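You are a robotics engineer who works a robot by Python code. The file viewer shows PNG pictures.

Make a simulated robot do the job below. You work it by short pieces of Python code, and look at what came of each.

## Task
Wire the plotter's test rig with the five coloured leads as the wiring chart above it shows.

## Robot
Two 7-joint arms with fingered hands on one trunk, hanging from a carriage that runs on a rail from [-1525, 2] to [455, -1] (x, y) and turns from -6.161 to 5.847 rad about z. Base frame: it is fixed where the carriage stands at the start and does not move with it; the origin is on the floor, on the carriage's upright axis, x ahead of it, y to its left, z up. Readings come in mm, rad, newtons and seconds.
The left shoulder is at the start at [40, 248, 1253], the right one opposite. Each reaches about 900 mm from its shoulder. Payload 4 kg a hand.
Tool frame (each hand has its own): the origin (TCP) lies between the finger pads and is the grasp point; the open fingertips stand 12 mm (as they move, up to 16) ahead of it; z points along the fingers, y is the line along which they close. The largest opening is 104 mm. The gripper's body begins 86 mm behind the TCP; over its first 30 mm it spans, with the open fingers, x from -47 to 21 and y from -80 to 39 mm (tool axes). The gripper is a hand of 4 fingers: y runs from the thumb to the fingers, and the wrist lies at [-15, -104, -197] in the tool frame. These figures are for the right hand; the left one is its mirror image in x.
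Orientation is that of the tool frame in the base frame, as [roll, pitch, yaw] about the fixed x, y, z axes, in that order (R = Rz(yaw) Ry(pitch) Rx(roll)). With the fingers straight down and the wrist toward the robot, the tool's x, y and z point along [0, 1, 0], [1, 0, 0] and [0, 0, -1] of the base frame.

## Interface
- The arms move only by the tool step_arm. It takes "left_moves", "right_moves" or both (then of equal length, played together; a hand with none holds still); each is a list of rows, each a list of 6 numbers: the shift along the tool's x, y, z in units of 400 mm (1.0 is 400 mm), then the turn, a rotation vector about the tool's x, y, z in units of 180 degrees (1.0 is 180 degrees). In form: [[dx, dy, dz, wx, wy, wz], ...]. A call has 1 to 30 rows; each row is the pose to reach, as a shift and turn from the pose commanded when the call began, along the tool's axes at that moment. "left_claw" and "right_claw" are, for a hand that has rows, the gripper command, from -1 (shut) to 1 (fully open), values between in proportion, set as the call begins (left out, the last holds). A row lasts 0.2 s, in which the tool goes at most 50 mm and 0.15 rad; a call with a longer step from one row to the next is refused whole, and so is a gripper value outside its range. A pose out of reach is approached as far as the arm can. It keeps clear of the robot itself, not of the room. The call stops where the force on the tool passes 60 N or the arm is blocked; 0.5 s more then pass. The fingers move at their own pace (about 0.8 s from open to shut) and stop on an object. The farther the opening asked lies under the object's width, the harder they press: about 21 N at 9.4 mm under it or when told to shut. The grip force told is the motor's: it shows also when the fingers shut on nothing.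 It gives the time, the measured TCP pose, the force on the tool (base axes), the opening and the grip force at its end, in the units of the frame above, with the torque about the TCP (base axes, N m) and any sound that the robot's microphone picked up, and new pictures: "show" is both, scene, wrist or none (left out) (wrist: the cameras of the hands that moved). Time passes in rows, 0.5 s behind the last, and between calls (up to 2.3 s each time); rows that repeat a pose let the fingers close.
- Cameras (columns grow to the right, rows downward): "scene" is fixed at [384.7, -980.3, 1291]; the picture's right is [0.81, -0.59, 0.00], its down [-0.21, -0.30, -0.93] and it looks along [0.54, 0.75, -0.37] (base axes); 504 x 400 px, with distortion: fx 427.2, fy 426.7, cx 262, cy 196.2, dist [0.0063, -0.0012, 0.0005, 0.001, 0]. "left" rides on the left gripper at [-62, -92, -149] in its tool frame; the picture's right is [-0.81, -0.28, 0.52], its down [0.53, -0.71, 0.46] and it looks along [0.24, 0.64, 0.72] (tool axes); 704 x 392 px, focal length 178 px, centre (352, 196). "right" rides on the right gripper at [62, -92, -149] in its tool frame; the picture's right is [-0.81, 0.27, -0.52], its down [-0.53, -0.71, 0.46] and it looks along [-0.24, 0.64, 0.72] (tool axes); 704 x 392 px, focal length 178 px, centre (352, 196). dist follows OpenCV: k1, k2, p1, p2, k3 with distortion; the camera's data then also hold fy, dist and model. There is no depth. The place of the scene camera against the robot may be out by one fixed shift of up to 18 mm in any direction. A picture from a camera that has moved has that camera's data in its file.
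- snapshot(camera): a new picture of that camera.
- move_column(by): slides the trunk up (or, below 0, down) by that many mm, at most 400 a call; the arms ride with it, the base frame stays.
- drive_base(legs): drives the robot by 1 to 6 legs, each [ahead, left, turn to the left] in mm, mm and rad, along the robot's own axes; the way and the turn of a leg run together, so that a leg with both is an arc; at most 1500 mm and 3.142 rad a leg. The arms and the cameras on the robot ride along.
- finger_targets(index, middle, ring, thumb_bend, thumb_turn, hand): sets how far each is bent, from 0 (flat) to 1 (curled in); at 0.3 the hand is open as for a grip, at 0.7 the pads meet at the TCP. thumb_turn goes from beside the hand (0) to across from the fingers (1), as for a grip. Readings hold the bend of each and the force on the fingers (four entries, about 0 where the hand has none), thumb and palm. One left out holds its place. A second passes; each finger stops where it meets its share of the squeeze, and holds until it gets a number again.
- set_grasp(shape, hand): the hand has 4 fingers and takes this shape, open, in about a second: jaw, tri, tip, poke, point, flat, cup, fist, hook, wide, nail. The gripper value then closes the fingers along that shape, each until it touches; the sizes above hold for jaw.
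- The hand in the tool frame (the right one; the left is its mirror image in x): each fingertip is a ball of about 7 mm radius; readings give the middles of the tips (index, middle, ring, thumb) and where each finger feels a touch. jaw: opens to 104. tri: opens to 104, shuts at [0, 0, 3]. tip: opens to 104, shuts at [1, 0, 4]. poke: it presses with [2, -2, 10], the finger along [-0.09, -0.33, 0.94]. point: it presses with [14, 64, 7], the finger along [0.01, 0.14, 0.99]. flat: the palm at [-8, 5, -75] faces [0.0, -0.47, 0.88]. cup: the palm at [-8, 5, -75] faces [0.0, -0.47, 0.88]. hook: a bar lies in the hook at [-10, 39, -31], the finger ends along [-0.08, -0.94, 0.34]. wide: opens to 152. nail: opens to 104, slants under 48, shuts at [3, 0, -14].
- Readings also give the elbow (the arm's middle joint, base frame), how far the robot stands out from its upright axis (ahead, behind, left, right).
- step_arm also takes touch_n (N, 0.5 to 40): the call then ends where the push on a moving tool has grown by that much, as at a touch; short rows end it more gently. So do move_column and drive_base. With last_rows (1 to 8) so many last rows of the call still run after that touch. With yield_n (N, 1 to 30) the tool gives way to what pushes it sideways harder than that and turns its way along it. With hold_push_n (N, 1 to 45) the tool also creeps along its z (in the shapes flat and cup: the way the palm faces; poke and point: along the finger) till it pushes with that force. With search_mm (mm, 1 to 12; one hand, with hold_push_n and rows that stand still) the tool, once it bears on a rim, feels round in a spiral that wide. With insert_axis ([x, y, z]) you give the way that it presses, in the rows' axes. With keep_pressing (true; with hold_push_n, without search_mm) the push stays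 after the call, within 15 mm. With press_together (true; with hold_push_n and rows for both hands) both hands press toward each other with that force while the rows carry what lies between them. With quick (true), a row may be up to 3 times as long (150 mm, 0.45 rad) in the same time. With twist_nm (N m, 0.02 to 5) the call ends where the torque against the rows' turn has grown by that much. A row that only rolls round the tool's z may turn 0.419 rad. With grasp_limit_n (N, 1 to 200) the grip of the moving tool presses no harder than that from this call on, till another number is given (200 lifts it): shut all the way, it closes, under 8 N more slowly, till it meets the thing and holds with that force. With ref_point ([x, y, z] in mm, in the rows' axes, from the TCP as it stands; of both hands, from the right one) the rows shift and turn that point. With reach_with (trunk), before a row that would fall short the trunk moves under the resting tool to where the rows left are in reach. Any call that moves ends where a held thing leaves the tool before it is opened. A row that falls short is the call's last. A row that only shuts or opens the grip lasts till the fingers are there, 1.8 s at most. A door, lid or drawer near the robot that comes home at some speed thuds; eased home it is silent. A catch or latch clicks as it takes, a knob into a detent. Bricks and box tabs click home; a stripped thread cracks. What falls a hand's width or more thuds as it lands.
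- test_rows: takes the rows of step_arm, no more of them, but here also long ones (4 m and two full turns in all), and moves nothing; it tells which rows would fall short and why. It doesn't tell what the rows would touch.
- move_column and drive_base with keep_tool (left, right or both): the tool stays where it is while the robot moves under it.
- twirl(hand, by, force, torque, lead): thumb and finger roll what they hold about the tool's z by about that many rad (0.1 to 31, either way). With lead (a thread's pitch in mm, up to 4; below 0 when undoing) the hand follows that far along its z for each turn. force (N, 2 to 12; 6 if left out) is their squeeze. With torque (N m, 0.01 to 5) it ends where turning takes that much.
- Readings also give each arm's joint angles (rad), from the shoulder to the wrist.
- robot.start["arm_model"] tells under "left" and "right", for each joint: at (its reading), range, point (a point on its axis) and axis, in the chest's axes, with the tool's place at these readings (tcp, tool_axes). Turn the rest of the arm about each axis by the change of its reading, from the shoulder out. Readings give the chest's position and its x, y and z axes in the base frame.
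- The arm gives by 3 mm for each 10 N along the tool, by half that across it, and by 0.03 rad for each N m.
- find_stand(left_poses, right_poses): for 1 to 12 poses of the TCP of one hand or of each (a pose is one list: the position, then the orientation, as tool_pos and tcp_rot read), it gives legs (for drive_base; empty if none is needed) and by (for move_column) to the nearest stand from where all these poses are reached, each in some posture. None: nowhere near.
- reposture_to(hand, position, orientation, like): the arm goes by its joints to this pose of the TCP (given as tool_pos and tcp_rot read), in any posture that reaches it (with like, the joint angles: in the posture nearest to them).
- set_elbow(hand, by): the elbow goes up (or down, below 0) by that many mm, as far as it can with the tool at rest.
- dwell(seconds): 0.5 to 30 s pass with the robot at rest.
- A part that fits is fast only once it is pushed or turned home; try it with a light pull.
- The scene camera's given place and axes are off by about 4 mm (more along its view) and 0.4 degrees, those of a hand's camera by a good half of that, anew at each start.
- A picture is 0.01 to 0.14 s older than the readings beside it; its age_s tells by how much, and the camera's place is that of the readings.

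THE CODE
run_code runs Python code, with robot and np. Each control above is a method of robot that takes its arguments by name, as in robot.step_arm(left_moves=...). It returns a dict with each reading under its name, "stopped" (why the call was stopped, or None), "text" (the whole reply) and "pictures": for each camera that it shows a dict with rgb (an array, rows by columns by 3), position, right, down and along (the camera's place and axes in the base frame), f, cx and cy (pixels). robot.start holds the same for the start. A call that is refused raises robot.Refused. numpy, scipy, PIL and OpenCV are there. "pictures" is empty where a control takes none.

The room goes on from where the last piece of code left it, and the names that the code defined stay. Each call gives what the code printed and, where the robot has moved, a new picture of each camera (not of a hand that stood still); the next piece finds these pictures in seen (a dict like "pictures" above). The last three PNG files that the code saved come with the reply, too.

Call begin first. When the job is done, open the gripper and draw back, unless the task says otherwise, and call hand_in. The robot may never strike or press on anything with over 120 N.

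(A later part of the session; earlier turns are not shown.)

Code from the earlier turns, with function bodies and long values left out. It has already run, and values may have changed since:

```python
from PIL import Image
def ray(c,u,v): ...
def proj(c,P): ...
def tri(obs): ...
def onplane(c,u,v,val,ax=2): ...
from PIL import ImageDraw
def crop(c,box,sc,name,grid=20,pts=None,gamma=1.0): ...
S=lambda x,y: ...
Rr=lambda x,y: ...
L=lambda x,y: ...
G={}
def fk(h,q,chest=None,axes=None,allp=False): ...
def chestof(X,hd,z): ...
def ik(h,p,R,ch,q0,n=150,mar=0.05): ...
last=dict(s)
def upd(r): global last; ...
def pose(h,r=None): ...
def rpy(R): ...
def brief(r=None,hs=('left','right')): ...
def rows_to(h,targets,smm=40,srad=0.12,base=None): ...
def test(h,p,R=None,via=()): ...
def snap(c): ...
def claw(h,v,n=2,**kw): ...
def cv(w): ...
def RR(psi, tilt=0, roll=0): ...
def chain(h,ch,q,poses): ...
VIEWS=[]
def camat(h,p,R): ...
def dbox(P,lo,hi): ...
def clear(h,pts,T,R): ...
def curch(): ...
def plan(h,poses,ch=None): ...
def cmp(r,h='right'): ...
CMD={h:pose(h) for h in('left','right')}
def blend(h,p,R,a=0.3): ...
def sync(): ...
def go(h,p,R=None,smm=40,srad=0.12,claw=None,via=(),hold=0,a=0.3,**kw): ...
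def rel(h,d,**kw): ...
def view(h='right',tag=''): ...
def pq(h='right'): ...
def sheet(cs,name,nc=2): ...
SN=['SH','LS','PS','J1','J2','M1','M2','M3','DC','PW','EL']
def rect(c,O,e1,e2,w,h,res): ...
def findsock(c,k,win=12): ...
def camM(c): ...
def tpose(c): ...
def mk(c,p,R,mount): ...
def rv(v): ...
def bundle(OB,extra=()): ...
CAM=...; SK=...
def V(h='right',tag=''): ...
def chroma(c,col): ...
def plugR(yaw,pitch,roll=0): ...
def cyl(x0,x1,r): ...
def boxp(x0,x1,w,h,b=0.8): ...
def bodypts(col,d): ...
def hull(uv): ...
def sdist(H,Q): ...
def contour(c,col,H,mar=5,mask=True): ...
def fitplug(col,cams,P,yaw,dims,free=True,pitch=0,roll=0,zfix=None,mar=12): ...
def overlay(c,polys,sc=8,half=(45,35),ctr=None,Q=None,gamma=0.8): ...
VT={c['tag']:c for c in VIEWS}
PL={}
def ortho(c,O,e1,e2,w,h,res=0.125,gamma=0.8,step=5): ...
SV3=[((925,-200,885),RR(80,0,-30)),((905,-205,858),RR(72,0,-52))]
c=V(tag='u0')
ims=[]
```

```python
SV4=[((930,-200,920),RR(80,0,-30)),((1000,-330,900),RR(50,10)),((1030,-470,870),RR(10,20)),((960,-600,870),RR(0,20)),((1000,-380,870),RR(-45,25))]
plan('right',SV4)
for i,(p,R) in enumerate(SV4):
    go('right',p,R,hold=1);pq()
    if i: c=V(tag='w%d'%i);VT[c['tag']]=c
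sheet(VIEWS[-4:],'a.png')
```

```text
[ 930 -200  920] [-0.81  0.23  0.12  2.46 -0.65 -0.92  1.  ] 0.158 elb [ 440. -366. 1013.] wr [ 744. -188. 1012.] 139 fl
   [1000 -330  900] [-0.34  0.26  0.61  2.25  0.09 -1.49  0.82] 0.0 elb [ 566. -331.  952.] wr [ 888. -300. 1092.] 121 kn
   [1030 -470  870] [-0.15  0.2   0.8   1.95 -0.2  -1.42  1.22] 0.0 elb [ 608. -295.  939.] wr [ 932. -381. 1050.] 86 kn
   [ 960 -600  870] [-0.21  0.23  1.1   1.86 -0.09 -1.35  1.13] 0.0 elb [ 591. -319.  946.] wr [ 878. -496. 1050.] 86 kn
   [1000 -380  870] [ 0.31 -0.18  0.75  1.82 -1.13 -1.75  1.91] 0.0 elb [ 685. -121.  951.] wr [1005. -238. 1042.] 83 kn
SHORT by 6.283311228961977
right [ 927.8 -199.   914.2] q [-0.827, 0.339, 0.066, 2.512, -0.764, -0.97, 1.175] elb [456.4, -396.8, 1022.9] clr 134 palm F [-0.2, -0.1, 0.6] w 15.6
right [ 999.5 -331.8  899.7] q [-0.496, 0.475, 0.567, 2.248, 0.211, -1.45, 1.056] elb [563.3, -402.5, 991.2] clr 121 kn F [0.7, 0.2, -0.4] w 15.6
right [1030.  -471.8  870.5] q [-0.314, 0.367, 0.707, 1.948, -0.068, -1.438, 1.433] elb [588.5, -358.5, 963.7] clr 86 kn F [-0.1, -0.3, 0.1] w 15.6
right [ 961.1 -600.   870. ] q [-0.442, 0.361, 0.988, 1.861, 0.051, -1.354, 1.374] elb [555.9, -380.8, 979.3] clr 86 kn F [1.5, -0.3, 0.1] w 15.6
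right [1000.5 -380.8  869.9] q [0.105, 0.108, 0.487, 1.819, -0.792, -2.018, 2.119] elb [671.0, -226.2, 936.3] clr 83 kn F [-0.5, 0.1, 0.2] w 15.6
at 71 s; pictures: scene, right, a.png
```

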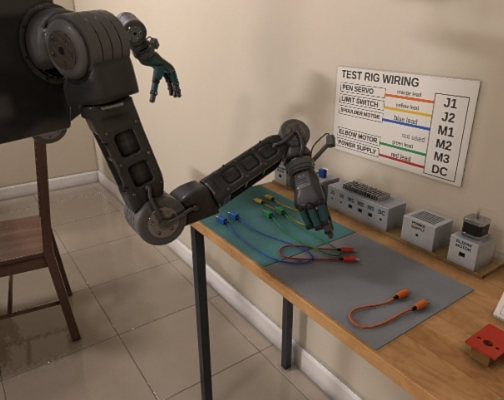

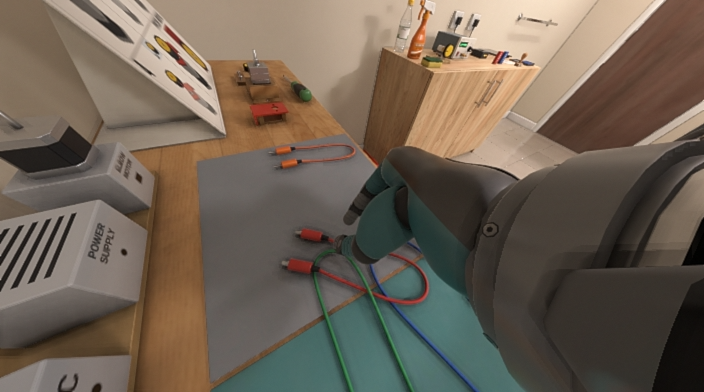

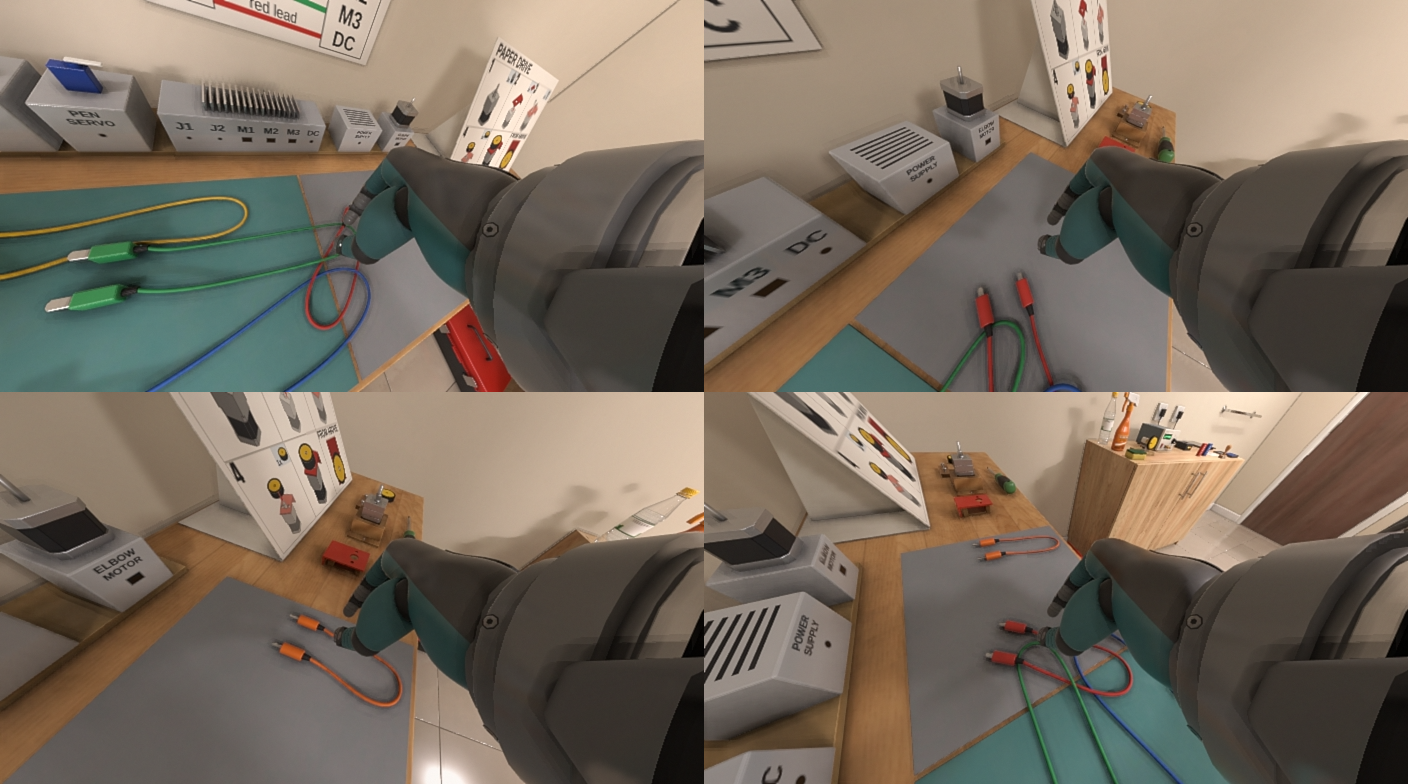

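```python
ims=[]
for k,tags,yaw in [('r1',['w2','w4'],-40),('r2',['w2','w4'],-40),('o1',['w3','w4'],0),('o2',['w3','w4'],0)]:
    col=k[0];cams=[VT[t] for t in tags];dims=[26,13,12]
    P=G[k]+[0,-6,-2]+plugR(yaw,0)[:,0]*13
    x,e,Qs=fitplug(col,cams,P,yaw,dims);PL[k]=x;print(k,x.round(1),round(e,2))
    w=bodypts(col,x[6:])@plugR(*x[3:6]).T+x[:3]
    for c,Q in list(zip(cams,Qs))[:2]: ims.append(overlay(c,[hull(proj(c,w))],sc=5,Q=Q))
sheet(ims,'a.png',4)
go('right',(1080,-490,835),RR(0,25),via=[((1070,-470,870),RR(0,25))]);pq()
r=rel('right',(0,0,-32),smm=2,touch_n=2);print(r['text'])
```

```text
r1 [1061.9 -395.9  810.7  -38.3   -4.     0.    25.5   11.9   12. ] 0.3
r2 [1035.6 -428.   810.4  -39.8   -2.4    0.    25.5   11.9   12. ] 0.33
o1 [1022.7 -571.1  809.4   -1.1    1.2    0.    26.7   12.2   12. ] 0.29
o2 [1021.5 -611.9  809.4   -1.8   -0.    -0.    26.8   12.3   12. ] 0.3
right [1079.8 -490.2  835.3] q [-0.115, 0.342, 0.675, 1.695, -0.248, -1.328, 1.574] elb [638.7, -328.0, 952.9] clr 48 kn F [-0.7, -0.1, -0.2] w 15.6
STOP stopped in row 13 (right hand): the force on the tool changed by as much as was asked; the commanded pose now lies on the row's line, as far along as the tool got
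time_s: 76.8
left_tool_pos: [935.0, 294.7, 1077.0]
left_tcp_rot: [-3.141, 0.0, 2.019]
left_force: [0.1, -0.4, -0.1]
left_wrist_torque: [0.04, 0.02, 0.03]
left_grip_width: 103.5
left_grip_force: 0.1
left_shape: jaw
left_bend: [0.3, 0.3, 0.3, 0.3, 0.97]
left_finger forces: [0.0, 0.0, 0.1, 0.0, 0.1, 0.0]
left_fingertips: [[-6.1, 57.3, 2.8], [10.8, 59.3, 3.6], [28.5, 60.1, -0.4], [0.0, -59.0, 2.4]]
left_joint angles: [0.75, 0.072, -0.546, 1.845, 0.122, -1.895, 0.578]
left_elbow: [593.0, 352.9, 1032.4]
right_tool_pos: [1082.5, -489.8, 814.8]
right_tcp_rot: [-3.14, -0.438, 0.001]
right_force: [-0.3, 0.2, 1.6]
right_wrist_torque: [0.02, 0.02, -0.01]
right_grip_width: 13.3
right_grip_force: 0.0
right_shape: tip
right_bend: [0.64, 0.93, 0.95, 0.65, 1.0]
right_finger forces: [0.0, 0.0, 0.1, 0.0, 1.7, 0.0]
right_fingertips: [[-0.2, 14.2, 3.8], [-8.2, -4.6, -47.1], [-24.6, -6.3, -54.9], [-0.8, -14.8, 2.4]]
right_touch: [-, -, -, [-6.0, -17.1, 12.2]]
right_joint angles: [-0.11, 0.328, 0.667, 1.649, -0.269, -1.279, 1.595]
right_elbow: [637.8, -318.7, 949.8]
right joints allow a turn about the tool's z of: [2.793, -6.283]
trunk travel left (down, up): [-375.0, 388.0]
robot x, y, heading: [451.4, 0.6, 0.447]
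stands out: [642.0, 94.0, 324.0, 750.0]
chest position: [450.6, -1.4, 1253.6]
chest axes: [[0.9013, 0.4331, 0.0], [-0.4331, 0.9013, -0.0001], [0.0, 0.0001, 1.0]]
stopped in row 13 (right hand): the force on the tool changed by as much as was asked; the commanded pose now lies on the row's line, as far along as the tool got
at 77 s; pictures: scene, right, a.png
```

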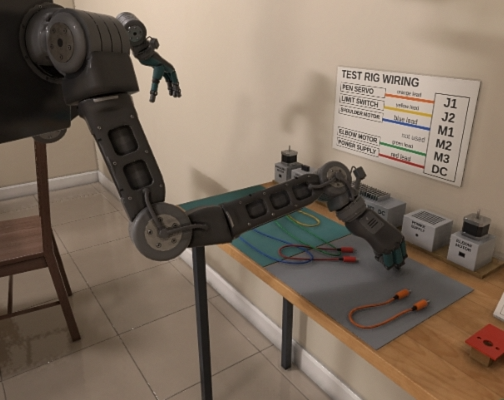

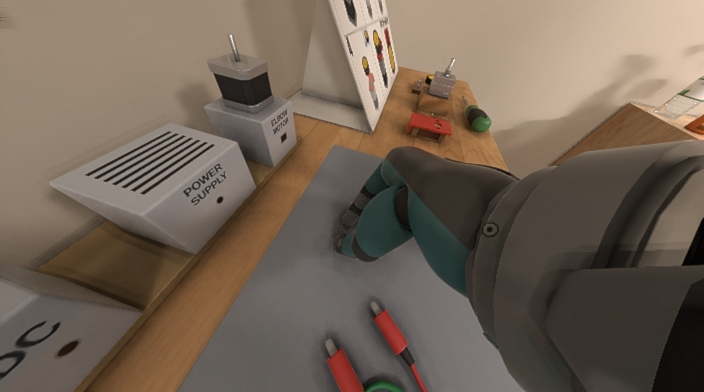

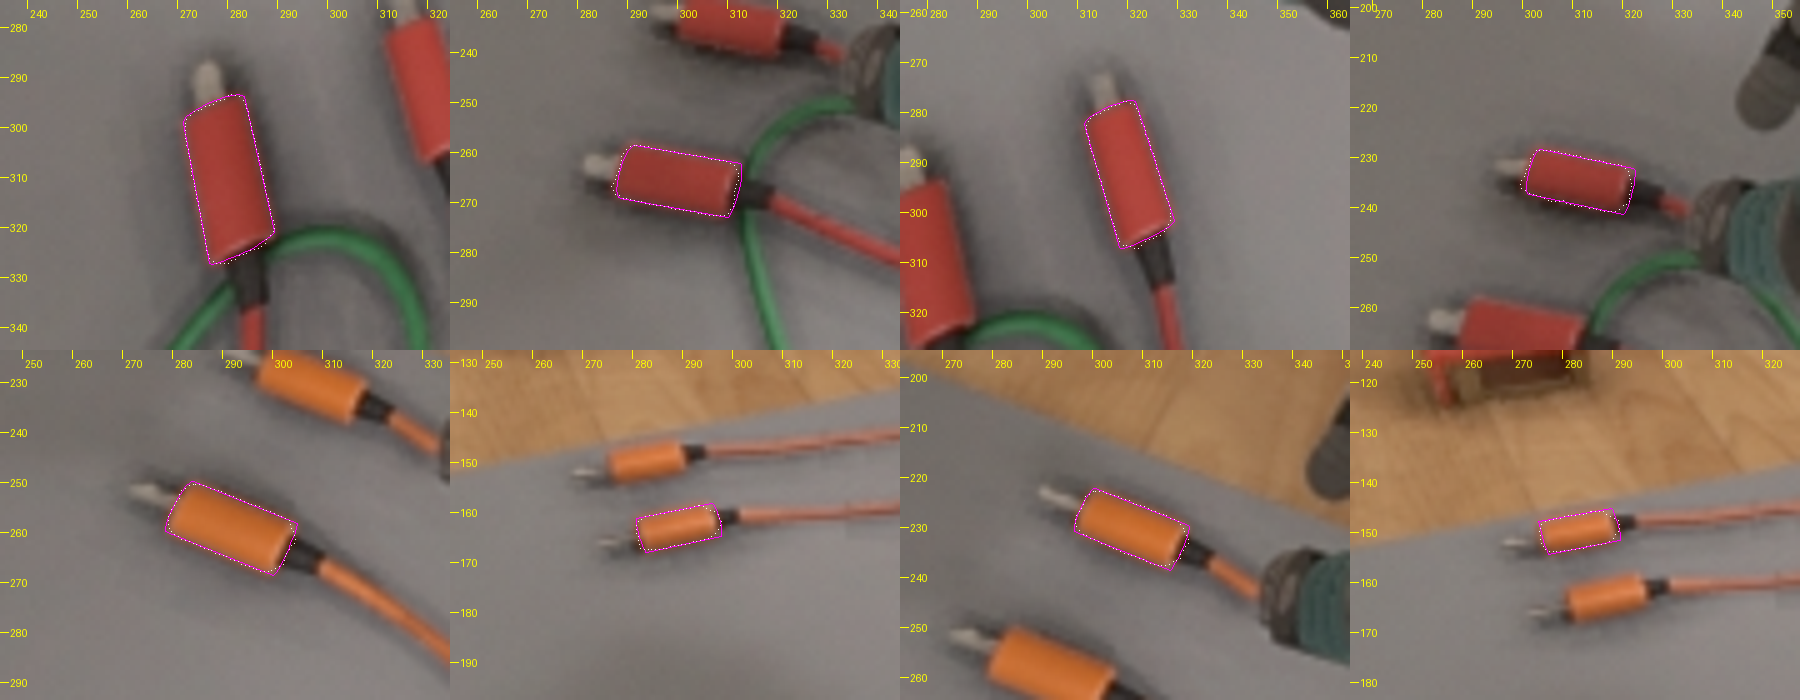

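```python
DIM={'y':[26,12,12],'o':[26,12,12],'r':[25.7,12,12],'g':[25,16,12],'b':[25,16,12]}
NOSE={'y':12,'o':12,'r':9.5,'g':14,'b':14}
ZM=803.3
TIPC=np.array([0,-0.3,3.3])
def graspose(x,tilt=25,back=15,z=None):
    R=RR(x[3],tilt);P=x[:3]-plugR(x[3],0)[:,0]*back
    p=P-R@TIPC;p[2]=815.3 if z is None else z
    return p,R
def plugpolys(c,col,x):
    R_=plugR(*x[3:6]);w=bodypts(col,x[6:])@R_.T+x[:3]
    n=(boxp(0,11.5,12,8,.2) if x[7]>x[8] else boxp(0,11.5,8,12,.2)) if col in'gb' else cyl(0,NOSE[col],2.75 if col=='r' else 1.75)
    return [hull(proj(c,w)),hull(proj(c,n@R_.T+x[:3]))]
def refit(k,c=None,dims=None,z=None,mar=8,name='a.png'):
    c=c or V();col=k[0];x=PL[k];dims=dims or DIM[col]
    z=z or ZM+dims[2]/2
    x,e,Qs=fitplug(col,[c],np.r_[x[:2],z],x[3],dims,free=False,zfix=z,mar=mar)
    print(k,x.round(1),round(e,2),'moved',(x[:4]-PL[k][:4]).round(1));PL[k]=x
    if name: overlay(c,plugpolys(c,col,x),Q=Qs[0],half=(60,45)).save(name)
    return x
rel('right',(0,0,35))
p,R=graspose(PL['r1'])
go('right',p+[0,0,28],R,claw=cv(26),hold=2);pq()
refit('r1',z=810.)
```

```text
right [1045.9 -386.1  842.7] q [0.173, 0.12, 0.508, 1.655, -0.775, -1.845, 2.089] elb [691.4, -218.7, 941.9] clr 56 kn F [-0.2, -0.1, 0.4] w 24.7
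r1 [1062.7 -396.9  810.   -42.8    0.    -0.    25.7   12.    12. ] 0.67 moved [ 0.9 -1.  -0.7 -4.5]
at 80 s; pictures: scene, right, a.png
```

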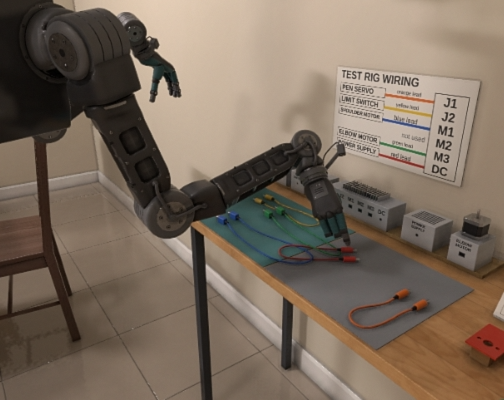

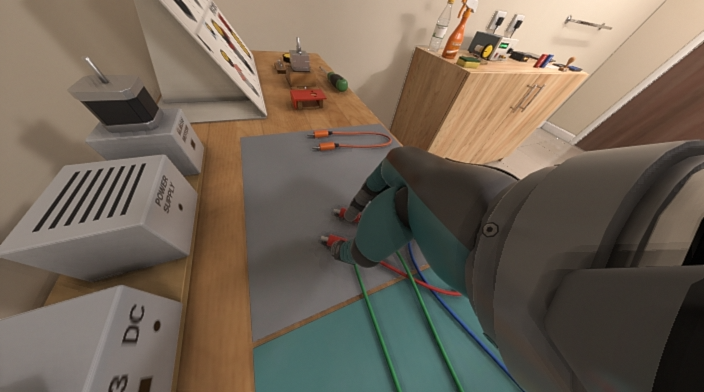

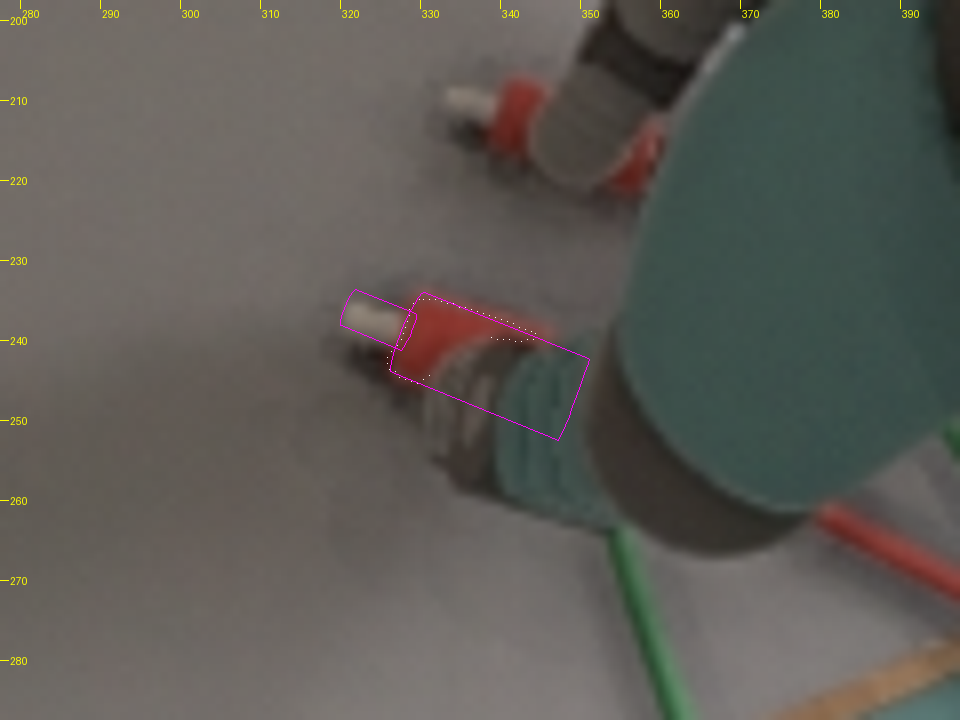

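```python
PL['r1'][:6]=[1062.0,-396.2,810.3,-38.5,-3,0]
p,R=graspose(PL['r1'])
go('right',p+[0,0,8],R,smm=10)
r=go('right',p+[0,0,-4],R,smm=1.5,touch_n=1.5);pq();print(r['right_finger forces'],r.get('right_touch'))
rel('right',(0,0,1.0),hold=1);pq()
def heldview(c,sc=8,polys=None): 
    return overlay(c,polys or [],sc=sc,half=(40,35),ctr=(340,225))
c0=V();
r=claw('right',-1,6);pq();print(r['right_finger forces'],r['right_fingertips'],r.get('right_touch'),r['right_grip_force'])
c1=V()
sheet([heldview(c0,polys=plugpolys(c0,'r',PL['r1'])),heldview(c1)],'a.png')
```

```text
STOP stopped in row 7 (right hand): the force on the tool changed by as much as was asked; the commanded pose now lies on the row's line, as far along as the tool got
right [1047.8 -385.8  814.6] q [0.162, 0.119, 0.504, 1.587, -0.757, -1.792, 2.149] elb [685.8, -221.0, 943.1] clr 28 kn F [0.0, 0.4, 1.0] w 25.2
[0.0, 0.0, 0.1, 0.0, 0.5, 0.1] [None, None, None, [-6.1, -22.5, 12.2]]
right [1048.  -386.2  814.8] q [0.162, 0.12, 0.504, 1.59, -0.757, -1.794, 2.147] elb [685.8, -221.0, 943.1] clr 29 kn F [0.5, -1.0, 0.2] w 25.2
right [1049.8 -388.1  820.3] q [0.164, 0.122, 0.504, 1.597, -0.761, -1.798, 2.143] elb [687.6, -220.0, 942.6] clr 34 kn F [0.1, -1.8, 8.0] w 2.3
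[16.8, 0.0, 0.1, 0.0, 16.4, 0.1] [[1.9, 3.1, 2.6], [-8.9, -2.8, -57.4], [-24.1, -5.0, -65.5], [0.9, -5.2, 2.4]] [[-3.4, 3.4, 8.9], None, None, [-3.8, -5.0, 8.8]] 20.7
at 85 s; pictures: scene, right, a.png
```

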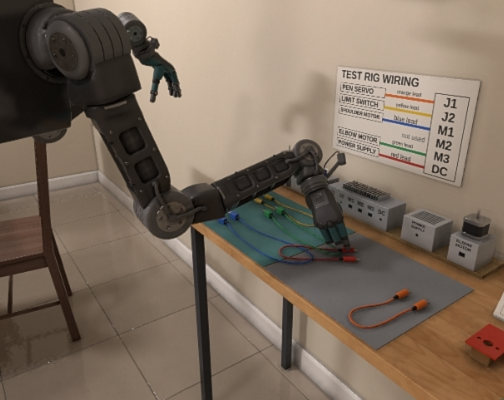

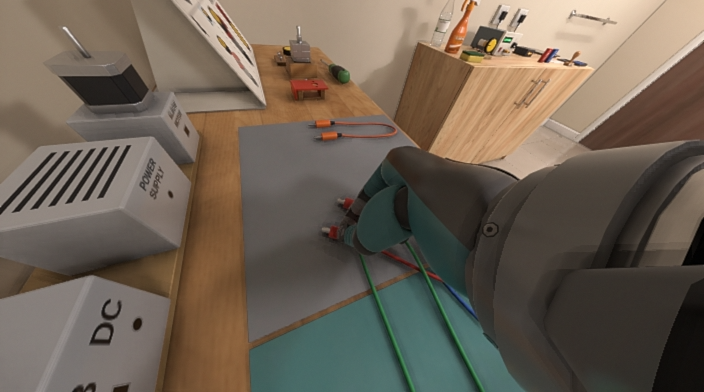

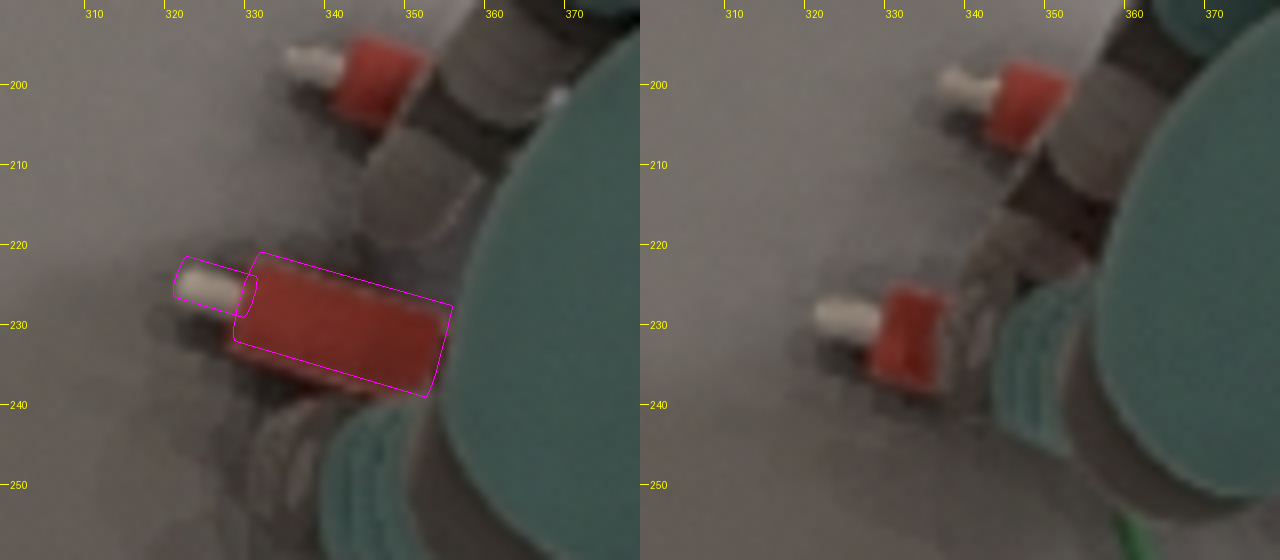

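```python
claw('right',cv(28),4)
rel('right',(0,0,50),smm=10);pq()
MY=np.diag([1,-1,1.]);MX=np.diag([-1,1,1.])
def RL(psi,tilt=0,roll=0): return MY@RR(psi,tilt,roll)@MX
def spheres(h,q,ch):
    T,R,pts,_=fk(h,q,*ch,allp=True);m=1 if h=='right' else -1
    return [(pts[3],72)]+[(pts[1]+(pts[3]-pts[1])*t,60) for t in (.3,.65)]+[(pts[3]+(pts[5]-pts[3])*t,50) for t in (.3,.55,.8)]+[(pts[5],55),(pts[6],50),(T+R@CAM[h][0],28),(T+R@np.array([-12*m,-35,-105]),45),(T+R@np.array([-12*m,15,-65]),36),(T+R@np.array([0,-30,-45]),25),(T+R@np.array([0,0,-10]),28)]
def armgap(ql,qr,ch):
    return min(np.linalg.norm(a-b)-ra-rb for a,ra in spheres('left',ql,ch) for b,rb in spheres('right',qr,ch))
def findobs(target,campos,qr,ch=None,top=5):
    ch=ch or curch();out=[];q0=np.array(last['left_joint angles'])
    for psi in range(30,151,15):
      for tilt in (-30,-15,0,15,30):
        for roll in (-75,-60,-45,-30,-15,0):
            R=RL(psi,tilt,roll);p=np.array(campos)-R@CAM['left'][0];c=camat('left',p,R)
            d=np.array(target)-c['position']
            if d@c['along']<30: continue
            u,v=proj(c,target)
            if not(430<u<650 and 50<v<340) or p[2]<850 or p[0]>1160: continue
            q,e,pts=ik('left',p,R,ch,q0,n=50)
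            if e>0.005: continue
            cl=clear('left',pts,p,R)[0];g=armgap(q,qr,ch)
            out.append((min(cl,g),psi,tilt,roll,p.round(0),round(u),round(v),round(cl),round(g),q.round(2)))
    out.sort(key=lambda o:-o[0])
    for o in out[:top]: print(o[1:])
    return out
ST=(np.array([980,-110,930.]),RR(90,0))
qr=chain('right',curch(),np.array(last['right_joint angles']),[ST])[0][0];print(qr)
o=findobs(ST[0],(975,40,945),qr)
```

```text
right [1047.  -387.9  865.4] q [0.188, 0.138, 0.504, 1.691, -0.778, -1.89, 2.047] elb [700.3, -223.6, 947.7] clr 77 kn F [-0.3, -0.1, 0.6] w 29.8
[-0.116  0.234  0.087  2.346 -0.029 -1.656  0.45 ]
at 89 s; pictures: scene, right
```

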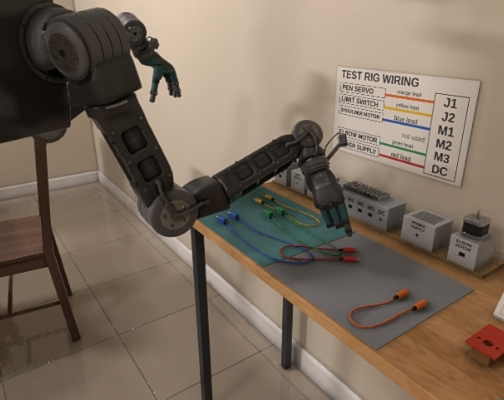

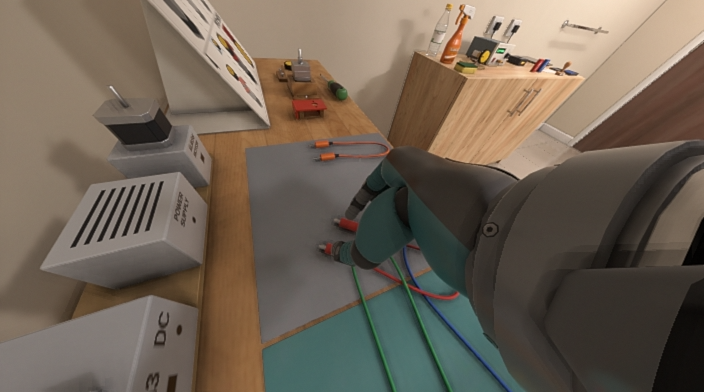

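```python
ST=(np.array([950,-30,950.]),RR(122,0))
qr=chain('right',curch(),np.array(last['right_joint angles']),[((1000,-300,900),RR(50,10)),ST])[-1][0];print(qr)
o=findobs(ST[0],(865,106,955),qr)
```

```text
[-0.026  0.525 -0.101  2.362  0.395 -1.564  0.343]
(90, 15, -45, array([1043.,  127.,  907.]), 643, 65, 116, 105, array([ 0.36,  0.06, -0.78,  1.46, -0.18, -0.26,  0.65]))
(105, 0, -60, array([1050.,  121.,  960.]), 624, 90, 125, 104, array([ 0.32,  0.01, -0.72,  1.47, -0.42, -0.01,  0.63]))
(90, 30, -45, array([1043.,   85.,  907.]), 553, 145, 100, 99, array([ 0.5 ,  0.12, -0.95,  1.35,  0.38, -0.06,  0.45]))
(120, -15, -60, array([1050.,  113.,  971.]), 587, 83, 125, 97, array([ 0.36,  0.04, -0.77,  1.48, -0.41, -0.01,  0.56]))
(105, 15, -45, array([1043.,   80.,  907.]), 517, 116, 108, 94, array([ 0.59,  0.15, -1.04,  1.36,  0.47, -0.12,  0.28]))
at 89 s; pictures: none, as the robot has not moved
```

```python
upd(robot.set_grasp(shape='tip',hand='left'))
LP=[((1000,150,1000),RL(90,10,-15)),((1080,100,930),RL(65,10,-35)),((1043,115,915),RL(90,20,-42))]
plan('left',LP)
for i,(p,R) in enumerate(LP):
    go('left',p,R,hold=1,claw=cv(10));pq('left');c=V('left','l%d'%i);VT[c['tag']]=c
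sheet(VIEWS[-3:],'a.png')
```

```text
[1000  150 1000] [ 0.71  0.16 -0.88  1.74  0.34 -1.18  0.62] 0.0 elb [ 570.  366. 1021.] wr [ 850.  199. 1158.] 229 kn
   [1080  100  930] [ 0.67 -0.13 -1.13  1.27 -0.59 -1.04  1.39] 0.0 elb [ 596.  269. 1013.] wr [ 882.   62. 1027.] 137 kn
   [1043  115  915] [ 0.67  0.25 -1.17  1.47 -0.44 -0.35  1.43] 0.0 elb [ 544.  378. 1008.] wr [845. 197. 979.] 124 palm
left [1000.1  150.4 1000.6] q [0.744, 0.188, -0.908, 1.745, 0.367, -1.169, 0.656] elb [570.7, 376.1, 1028.6] clr 229 kn F [-0.8, 0.2, -0.3] w 12.5
left [1080.   100.5  930.7] q [0.675, -0.127, -1.133, 1.272, -0.592, -1.038, 1.393] elb [597.8, 266.9, 1016.1] clr 137 kn F [0.0, 0.1, -0.6] w 8.6
left [1042.2  114.   916.2] q [0.703, 0.265, -1.225, 1.48, -0.476, -0.37, 1.517] elb [550.8, 385.6, 1014.4] clr 125 palm F [0.2, 0.0, 0.0] w 8.6
at 95 s; pictures: scene, left, a.png
```

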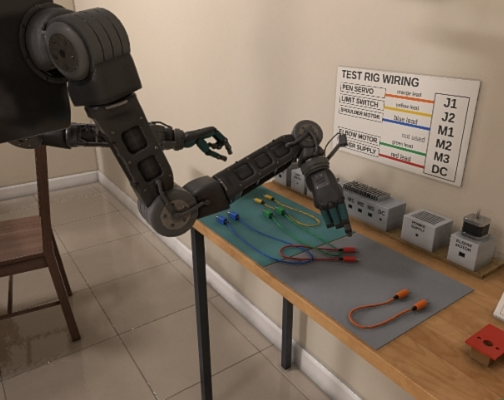

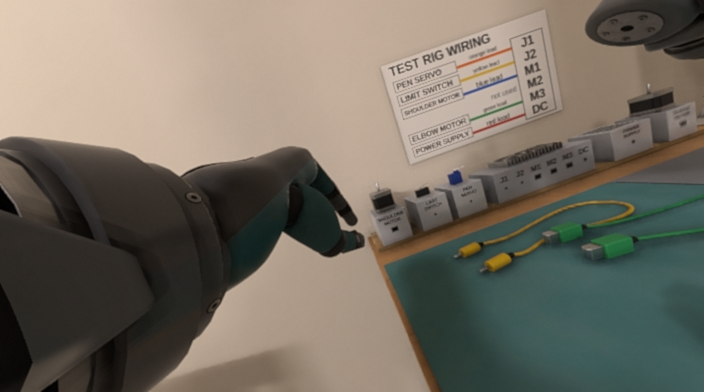

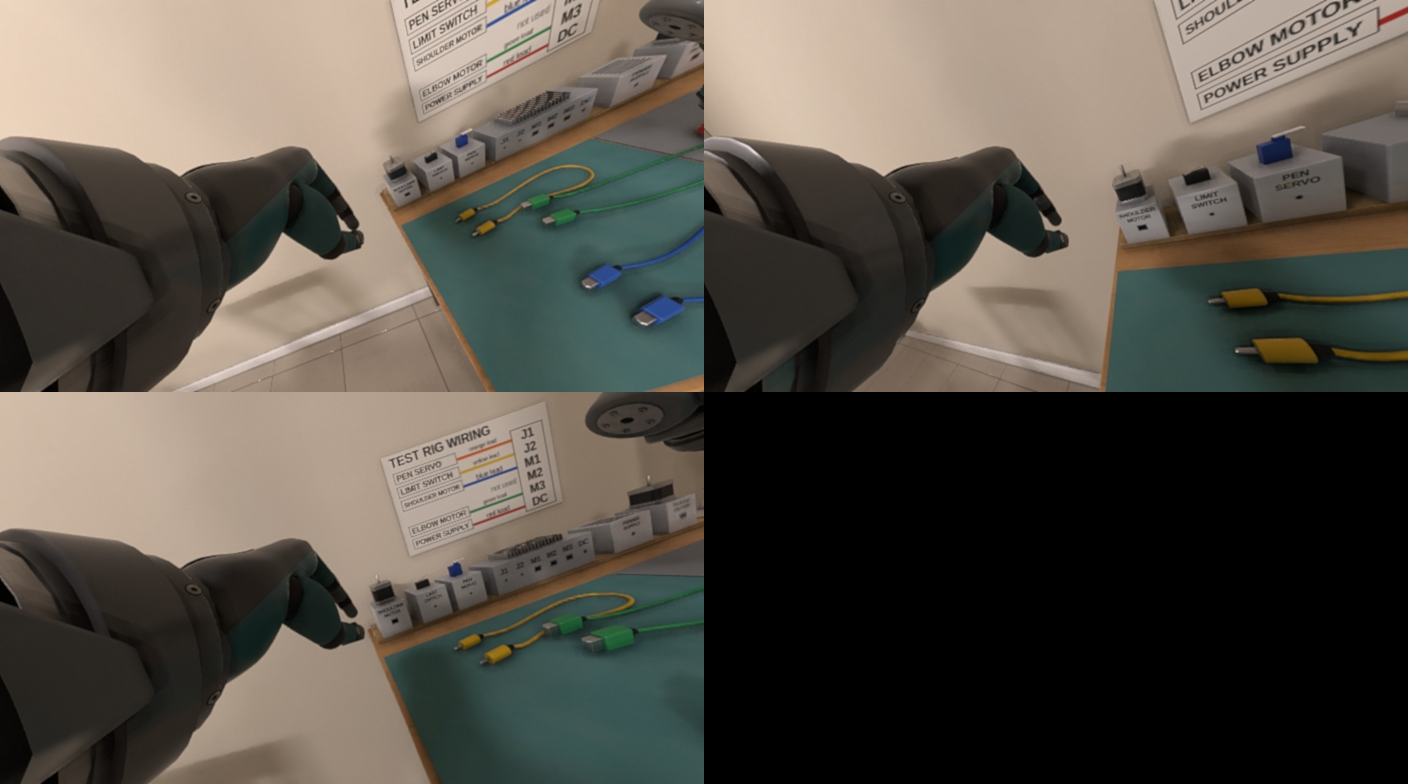

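```python
go('right',(1020,-300,920),RR(50,10));pq()
go('right',(960,-40,950),RR(122,0),via=[((990,-150,950),RR(90,0))]);pq()
print(armgap(last['left_joint angles'],last['right_joint angles'],curch()))
ims=[];HS={}
for sh,w in (('tip',13),('tri',13),('nail',13),('nail',24)):
    if last['right_shape']!=sh: upd(robot.set_grasp(shape=sh,hand='right'))
    claw('right',cv(w),5);print(sh,last['right_grip_width'],last['right_fingertips'])
    c=V('left','hs');p,R=CMD['right'];HS[sh,w]=(c,p,R)
    ims.append(ortho(c,p+R@[0,0,-20],-R[:,1],R[:,2],110,90,res=0.14,gamma=0.6))
sheet(ims,'a.png')
```

```text
right [1021.7 -302.1  918. ] q [-0.271, 0.356, 0.506, 2.232, 0.079, -1.574, 0.92] elb [602.7, -344.4, 959.1] clr 140 kn F [0.1, 0.8, -0.7] w 29.9
right [961.5 -41.1 951.4] q [-0.016, 0.578, -0.086, 2.339, 0.443, -1.543, 0.356] elb [696.0, -352.4, 980.3] clr 158 elb F [0.6, 0.7, -0.1] w 29.9
119.81486711428792
tip 11.3 [[0.7, 13.2, 4.2], [-8.7, -3.7, -47.3], [-25.9, -7.5, -56.4], [-0.1, -13.7, 2.9]]
tri 13.2 [[9.2, 14.0, 3.5], [-9.6, 13.7, 4.7], [-26.1, -6.9, -55.8], [0.7, -14.1, 2.7]]
nail 13.7 [[2.7, 13.7, -13.6], [-9.2, -3.2, -46.3], [-26.1, -6.9, -55.8], [3.3, -15.6, -15.3]]
nail 24.6 [[2.3, 20.4, -13.8], [-9.2, -3.2, -46.3], [-26.1, -6.9, -55.8], [1.9, -20.1, -15.2]]
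at 112 s; pictures: scene, right, a.png
```

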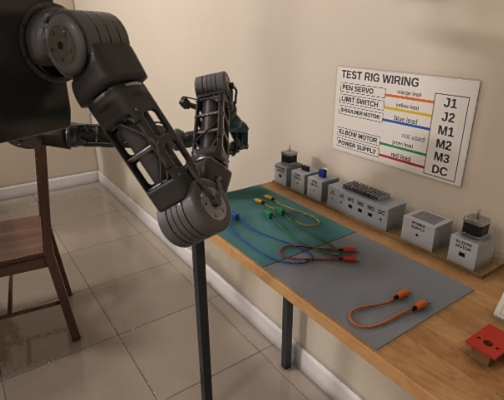

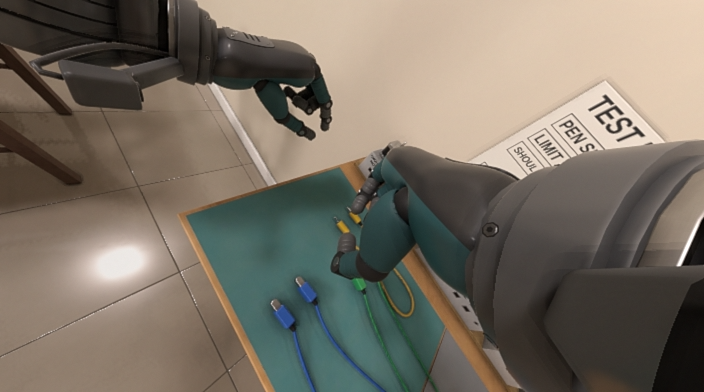

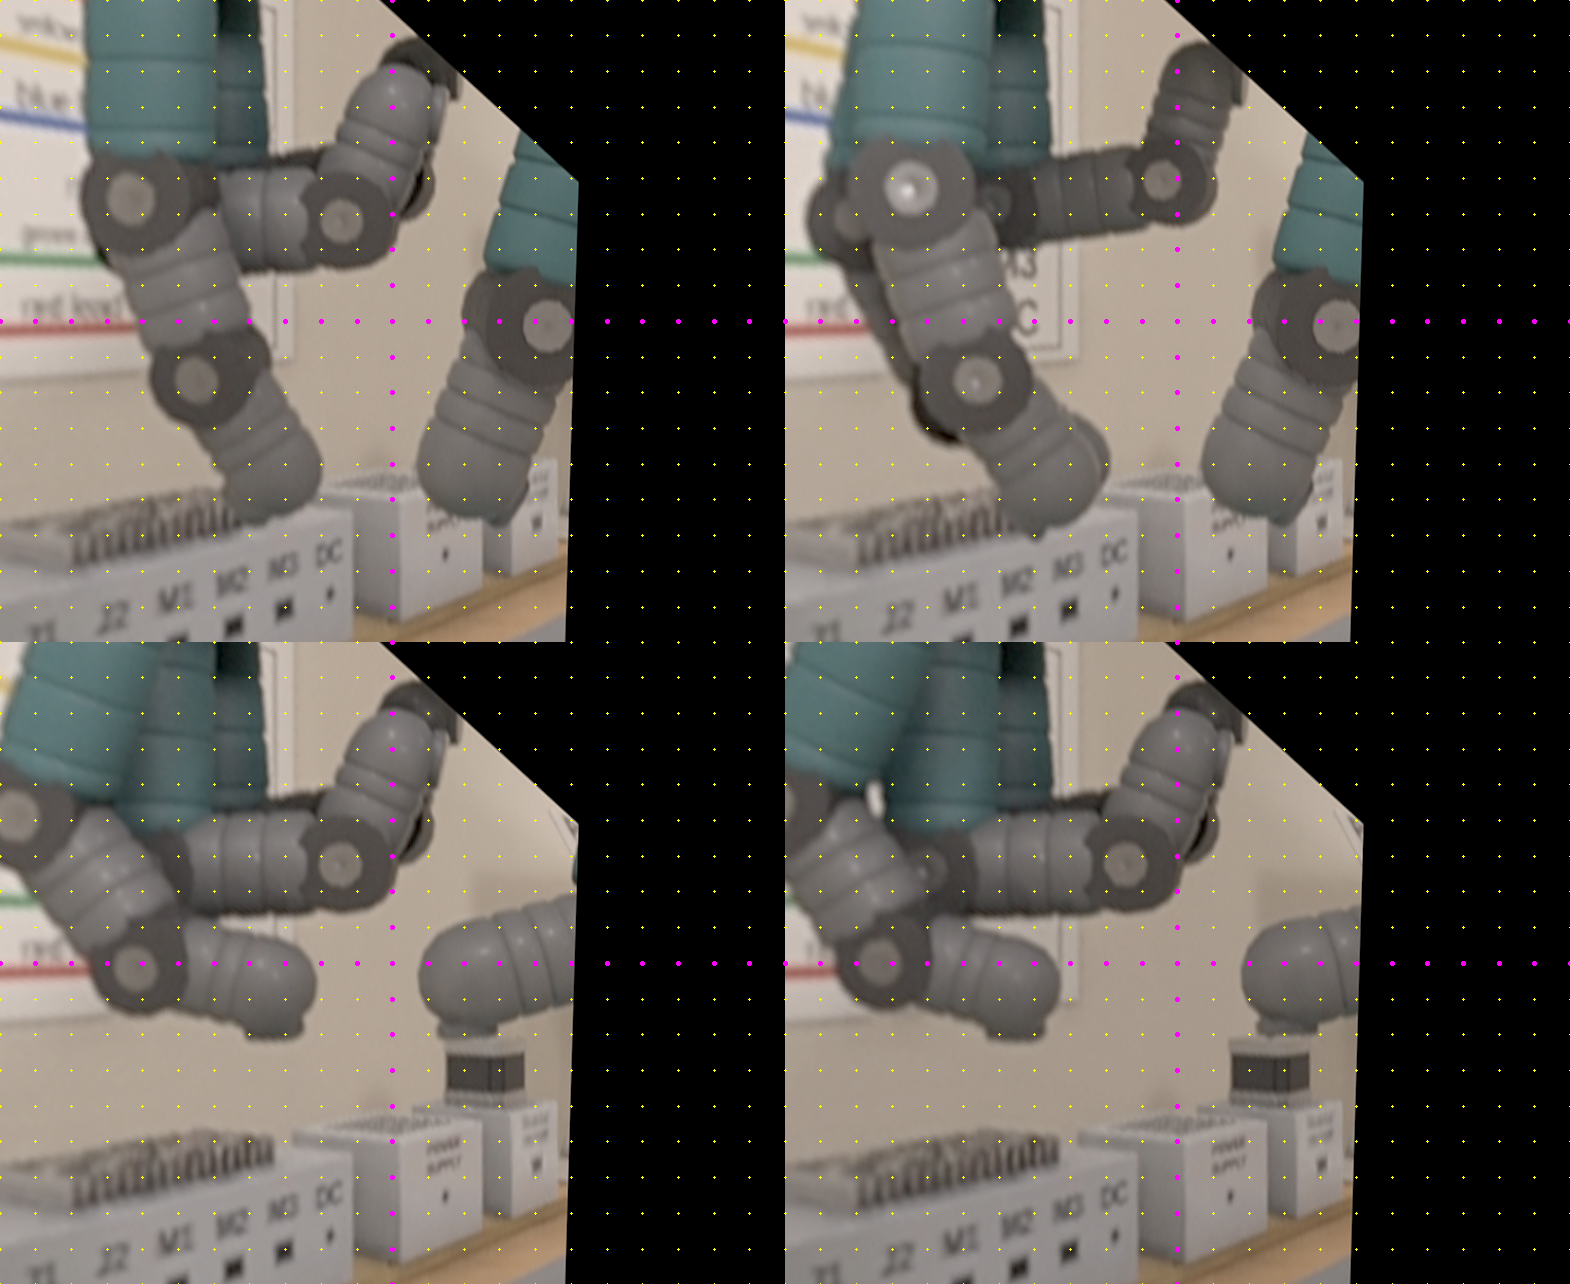

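```python
upd(robot.set_grasp(shape='tip',hand='right'))
SV5=[((1000,-90,900),RR(80,0)),((1020,-90,880),RR(38,0))]
plan('right',SV5);qs=chain('right',curch(),np.array(last['right_joint angles']),SV5)
print([armgap(last['left_joint angles'],q[0],curch()) for q in qs])
OB=[]
for vi,c in enumerate(VIEWS):
    if c['h']=='scene' or c['tag'] in('hs',''): continue
    for k in SN:
        f=findsock(c,k)
        if f and np.linalg.norm(f[1]-SK[k])<6: OB.append((vi,k,f[0]))
print(len(OB),[(VIEWS[v]['tag'],k) for v,k,_ in OB if VIEWS[v]['h']=='left'])
mo,sk,cs=bundle(OB)
print([(VIEWS[v]['tag'],k,(proj(cs[v],sk[k])-uv).round(1)) for v,k,uv in OB if np.linalg.norm(proj(cs[v],sk[k])-uv)>0.4])
for k in SN: print(k,sk[k])
```

```text
[1000  -90  900] [-0.02  0.54 -0.18  2.21  0.02 -1.67  0.96] 0.0 elb [ 686. -343.  973.] wr [ 895.  -87. 1097.] 124 kn
   [1020  -90  880] [ 0.14  0.08 -0.11  1.93 -0.58 -1.92  1.21] 0.001 elb [ 673. -195.  938.] wr [ 944.  -17. 1077.] 104 kn
[np.float64(98.35023314196889), np.float64(80.38761144412675)]
114 [('l0', 'SH'), ('l0', 'LS'), ('l0', 'PS'), ('l0', 'J1'), ('l0', 'J2'), ('l0', 'M1'), ('l0', 'M2'), ('l0', 'M3'), ('l0', 'DC'), ('l1', 'SH'), ('l1', 'LS'), ('l1', 'PS'), ('l2', 'SH'), ('l2', 'LS'), ('l2', 'PS'), ('l2', 'J1'), ('l2', 'J2'), ('l2', 'M1'), ('l2', 'M2'), ('l2', 'M3'), ('l2', 'DC'), ('l2', 'PW')]
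mount [-2.8    0.545  0.127 -3.049  0.85   4.039 -0.959 -1.554  0.626  0.249  1.18  -0.975] sd [0.477 0.43  0.556 1.272 1.385 1.268 0.872 1.162 0.993 2.843 2.345 1.637]
rms px 0.04181654416152157 pose sd [0.305 0.449 0.318 0.337 0.343 0.615]
[]
SH [1197.128   43.26   836.264]
LS [1197.053  -41.606  836.233]
PS [1197.038 -116.656  836.194]
J1 [1196.872 -191.611  836.195]
J2 [1196.832 -225.591  836.191]
M1 [1196.767 -259.537  836.233]
M2 [1196.649 -293.471  836.224]
M3 [1196.7   -327.527  836.118]
DC [1196.682 -361.548  836.096]
PW [1196.566 -466.706  836.161]
EL [1196.51  -576.868  836.159]
at 113 s; pictures: scene, right
```

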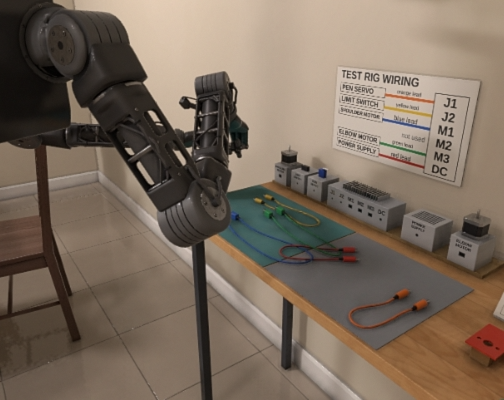

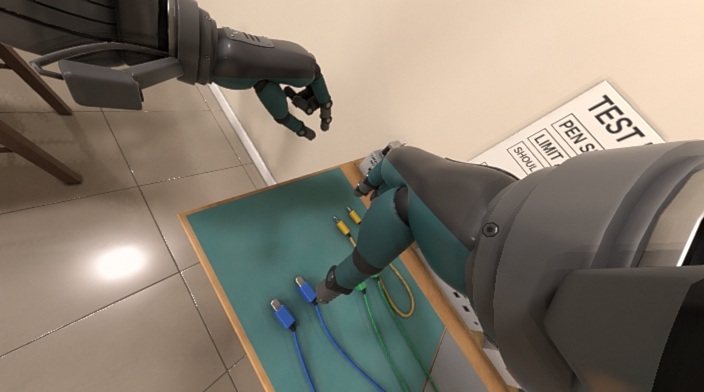

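```python
CAM=mo;SK={k:sk[k] for k in SN}
go('right',*SV5[1],via=SV5[:1],claw=cv(13),hold=2);pq()
c=V('left','hs');p,R=CMD['right']
a=ortho(c,p+R@[0,0,-35],R[:,0],R[:,2],110,120,res=0.14,gamma=0.6)
c,p,R=HS['tip',13];c=mk(c,*tpose(c),CAM['left'])
b=ortho(c,p+R@[0,0,-35],-R[:,1],R[:,2],110,120,res=0.14,gamma=0.6)
sheet([a,b],'a.png');print(last['right_fingertips'])
```

```text
right [1020.4  -88.5  880.3] q [0.164, 0.182, -0.169, 1.925, -0.478, -1.969, 1.292] elb [693.0, -219.0, 941.6] clr 102 kn F [0.6, 0.2, 0.6] w 10.1
[[-0.3, 14.1, 4.8], [-9.2, -3.2, -46.3], [-26.1, -6.9, -55.8], [0.5, -14.1, 3.4]]
at 117 s; pictures: scene, right, a.png
```

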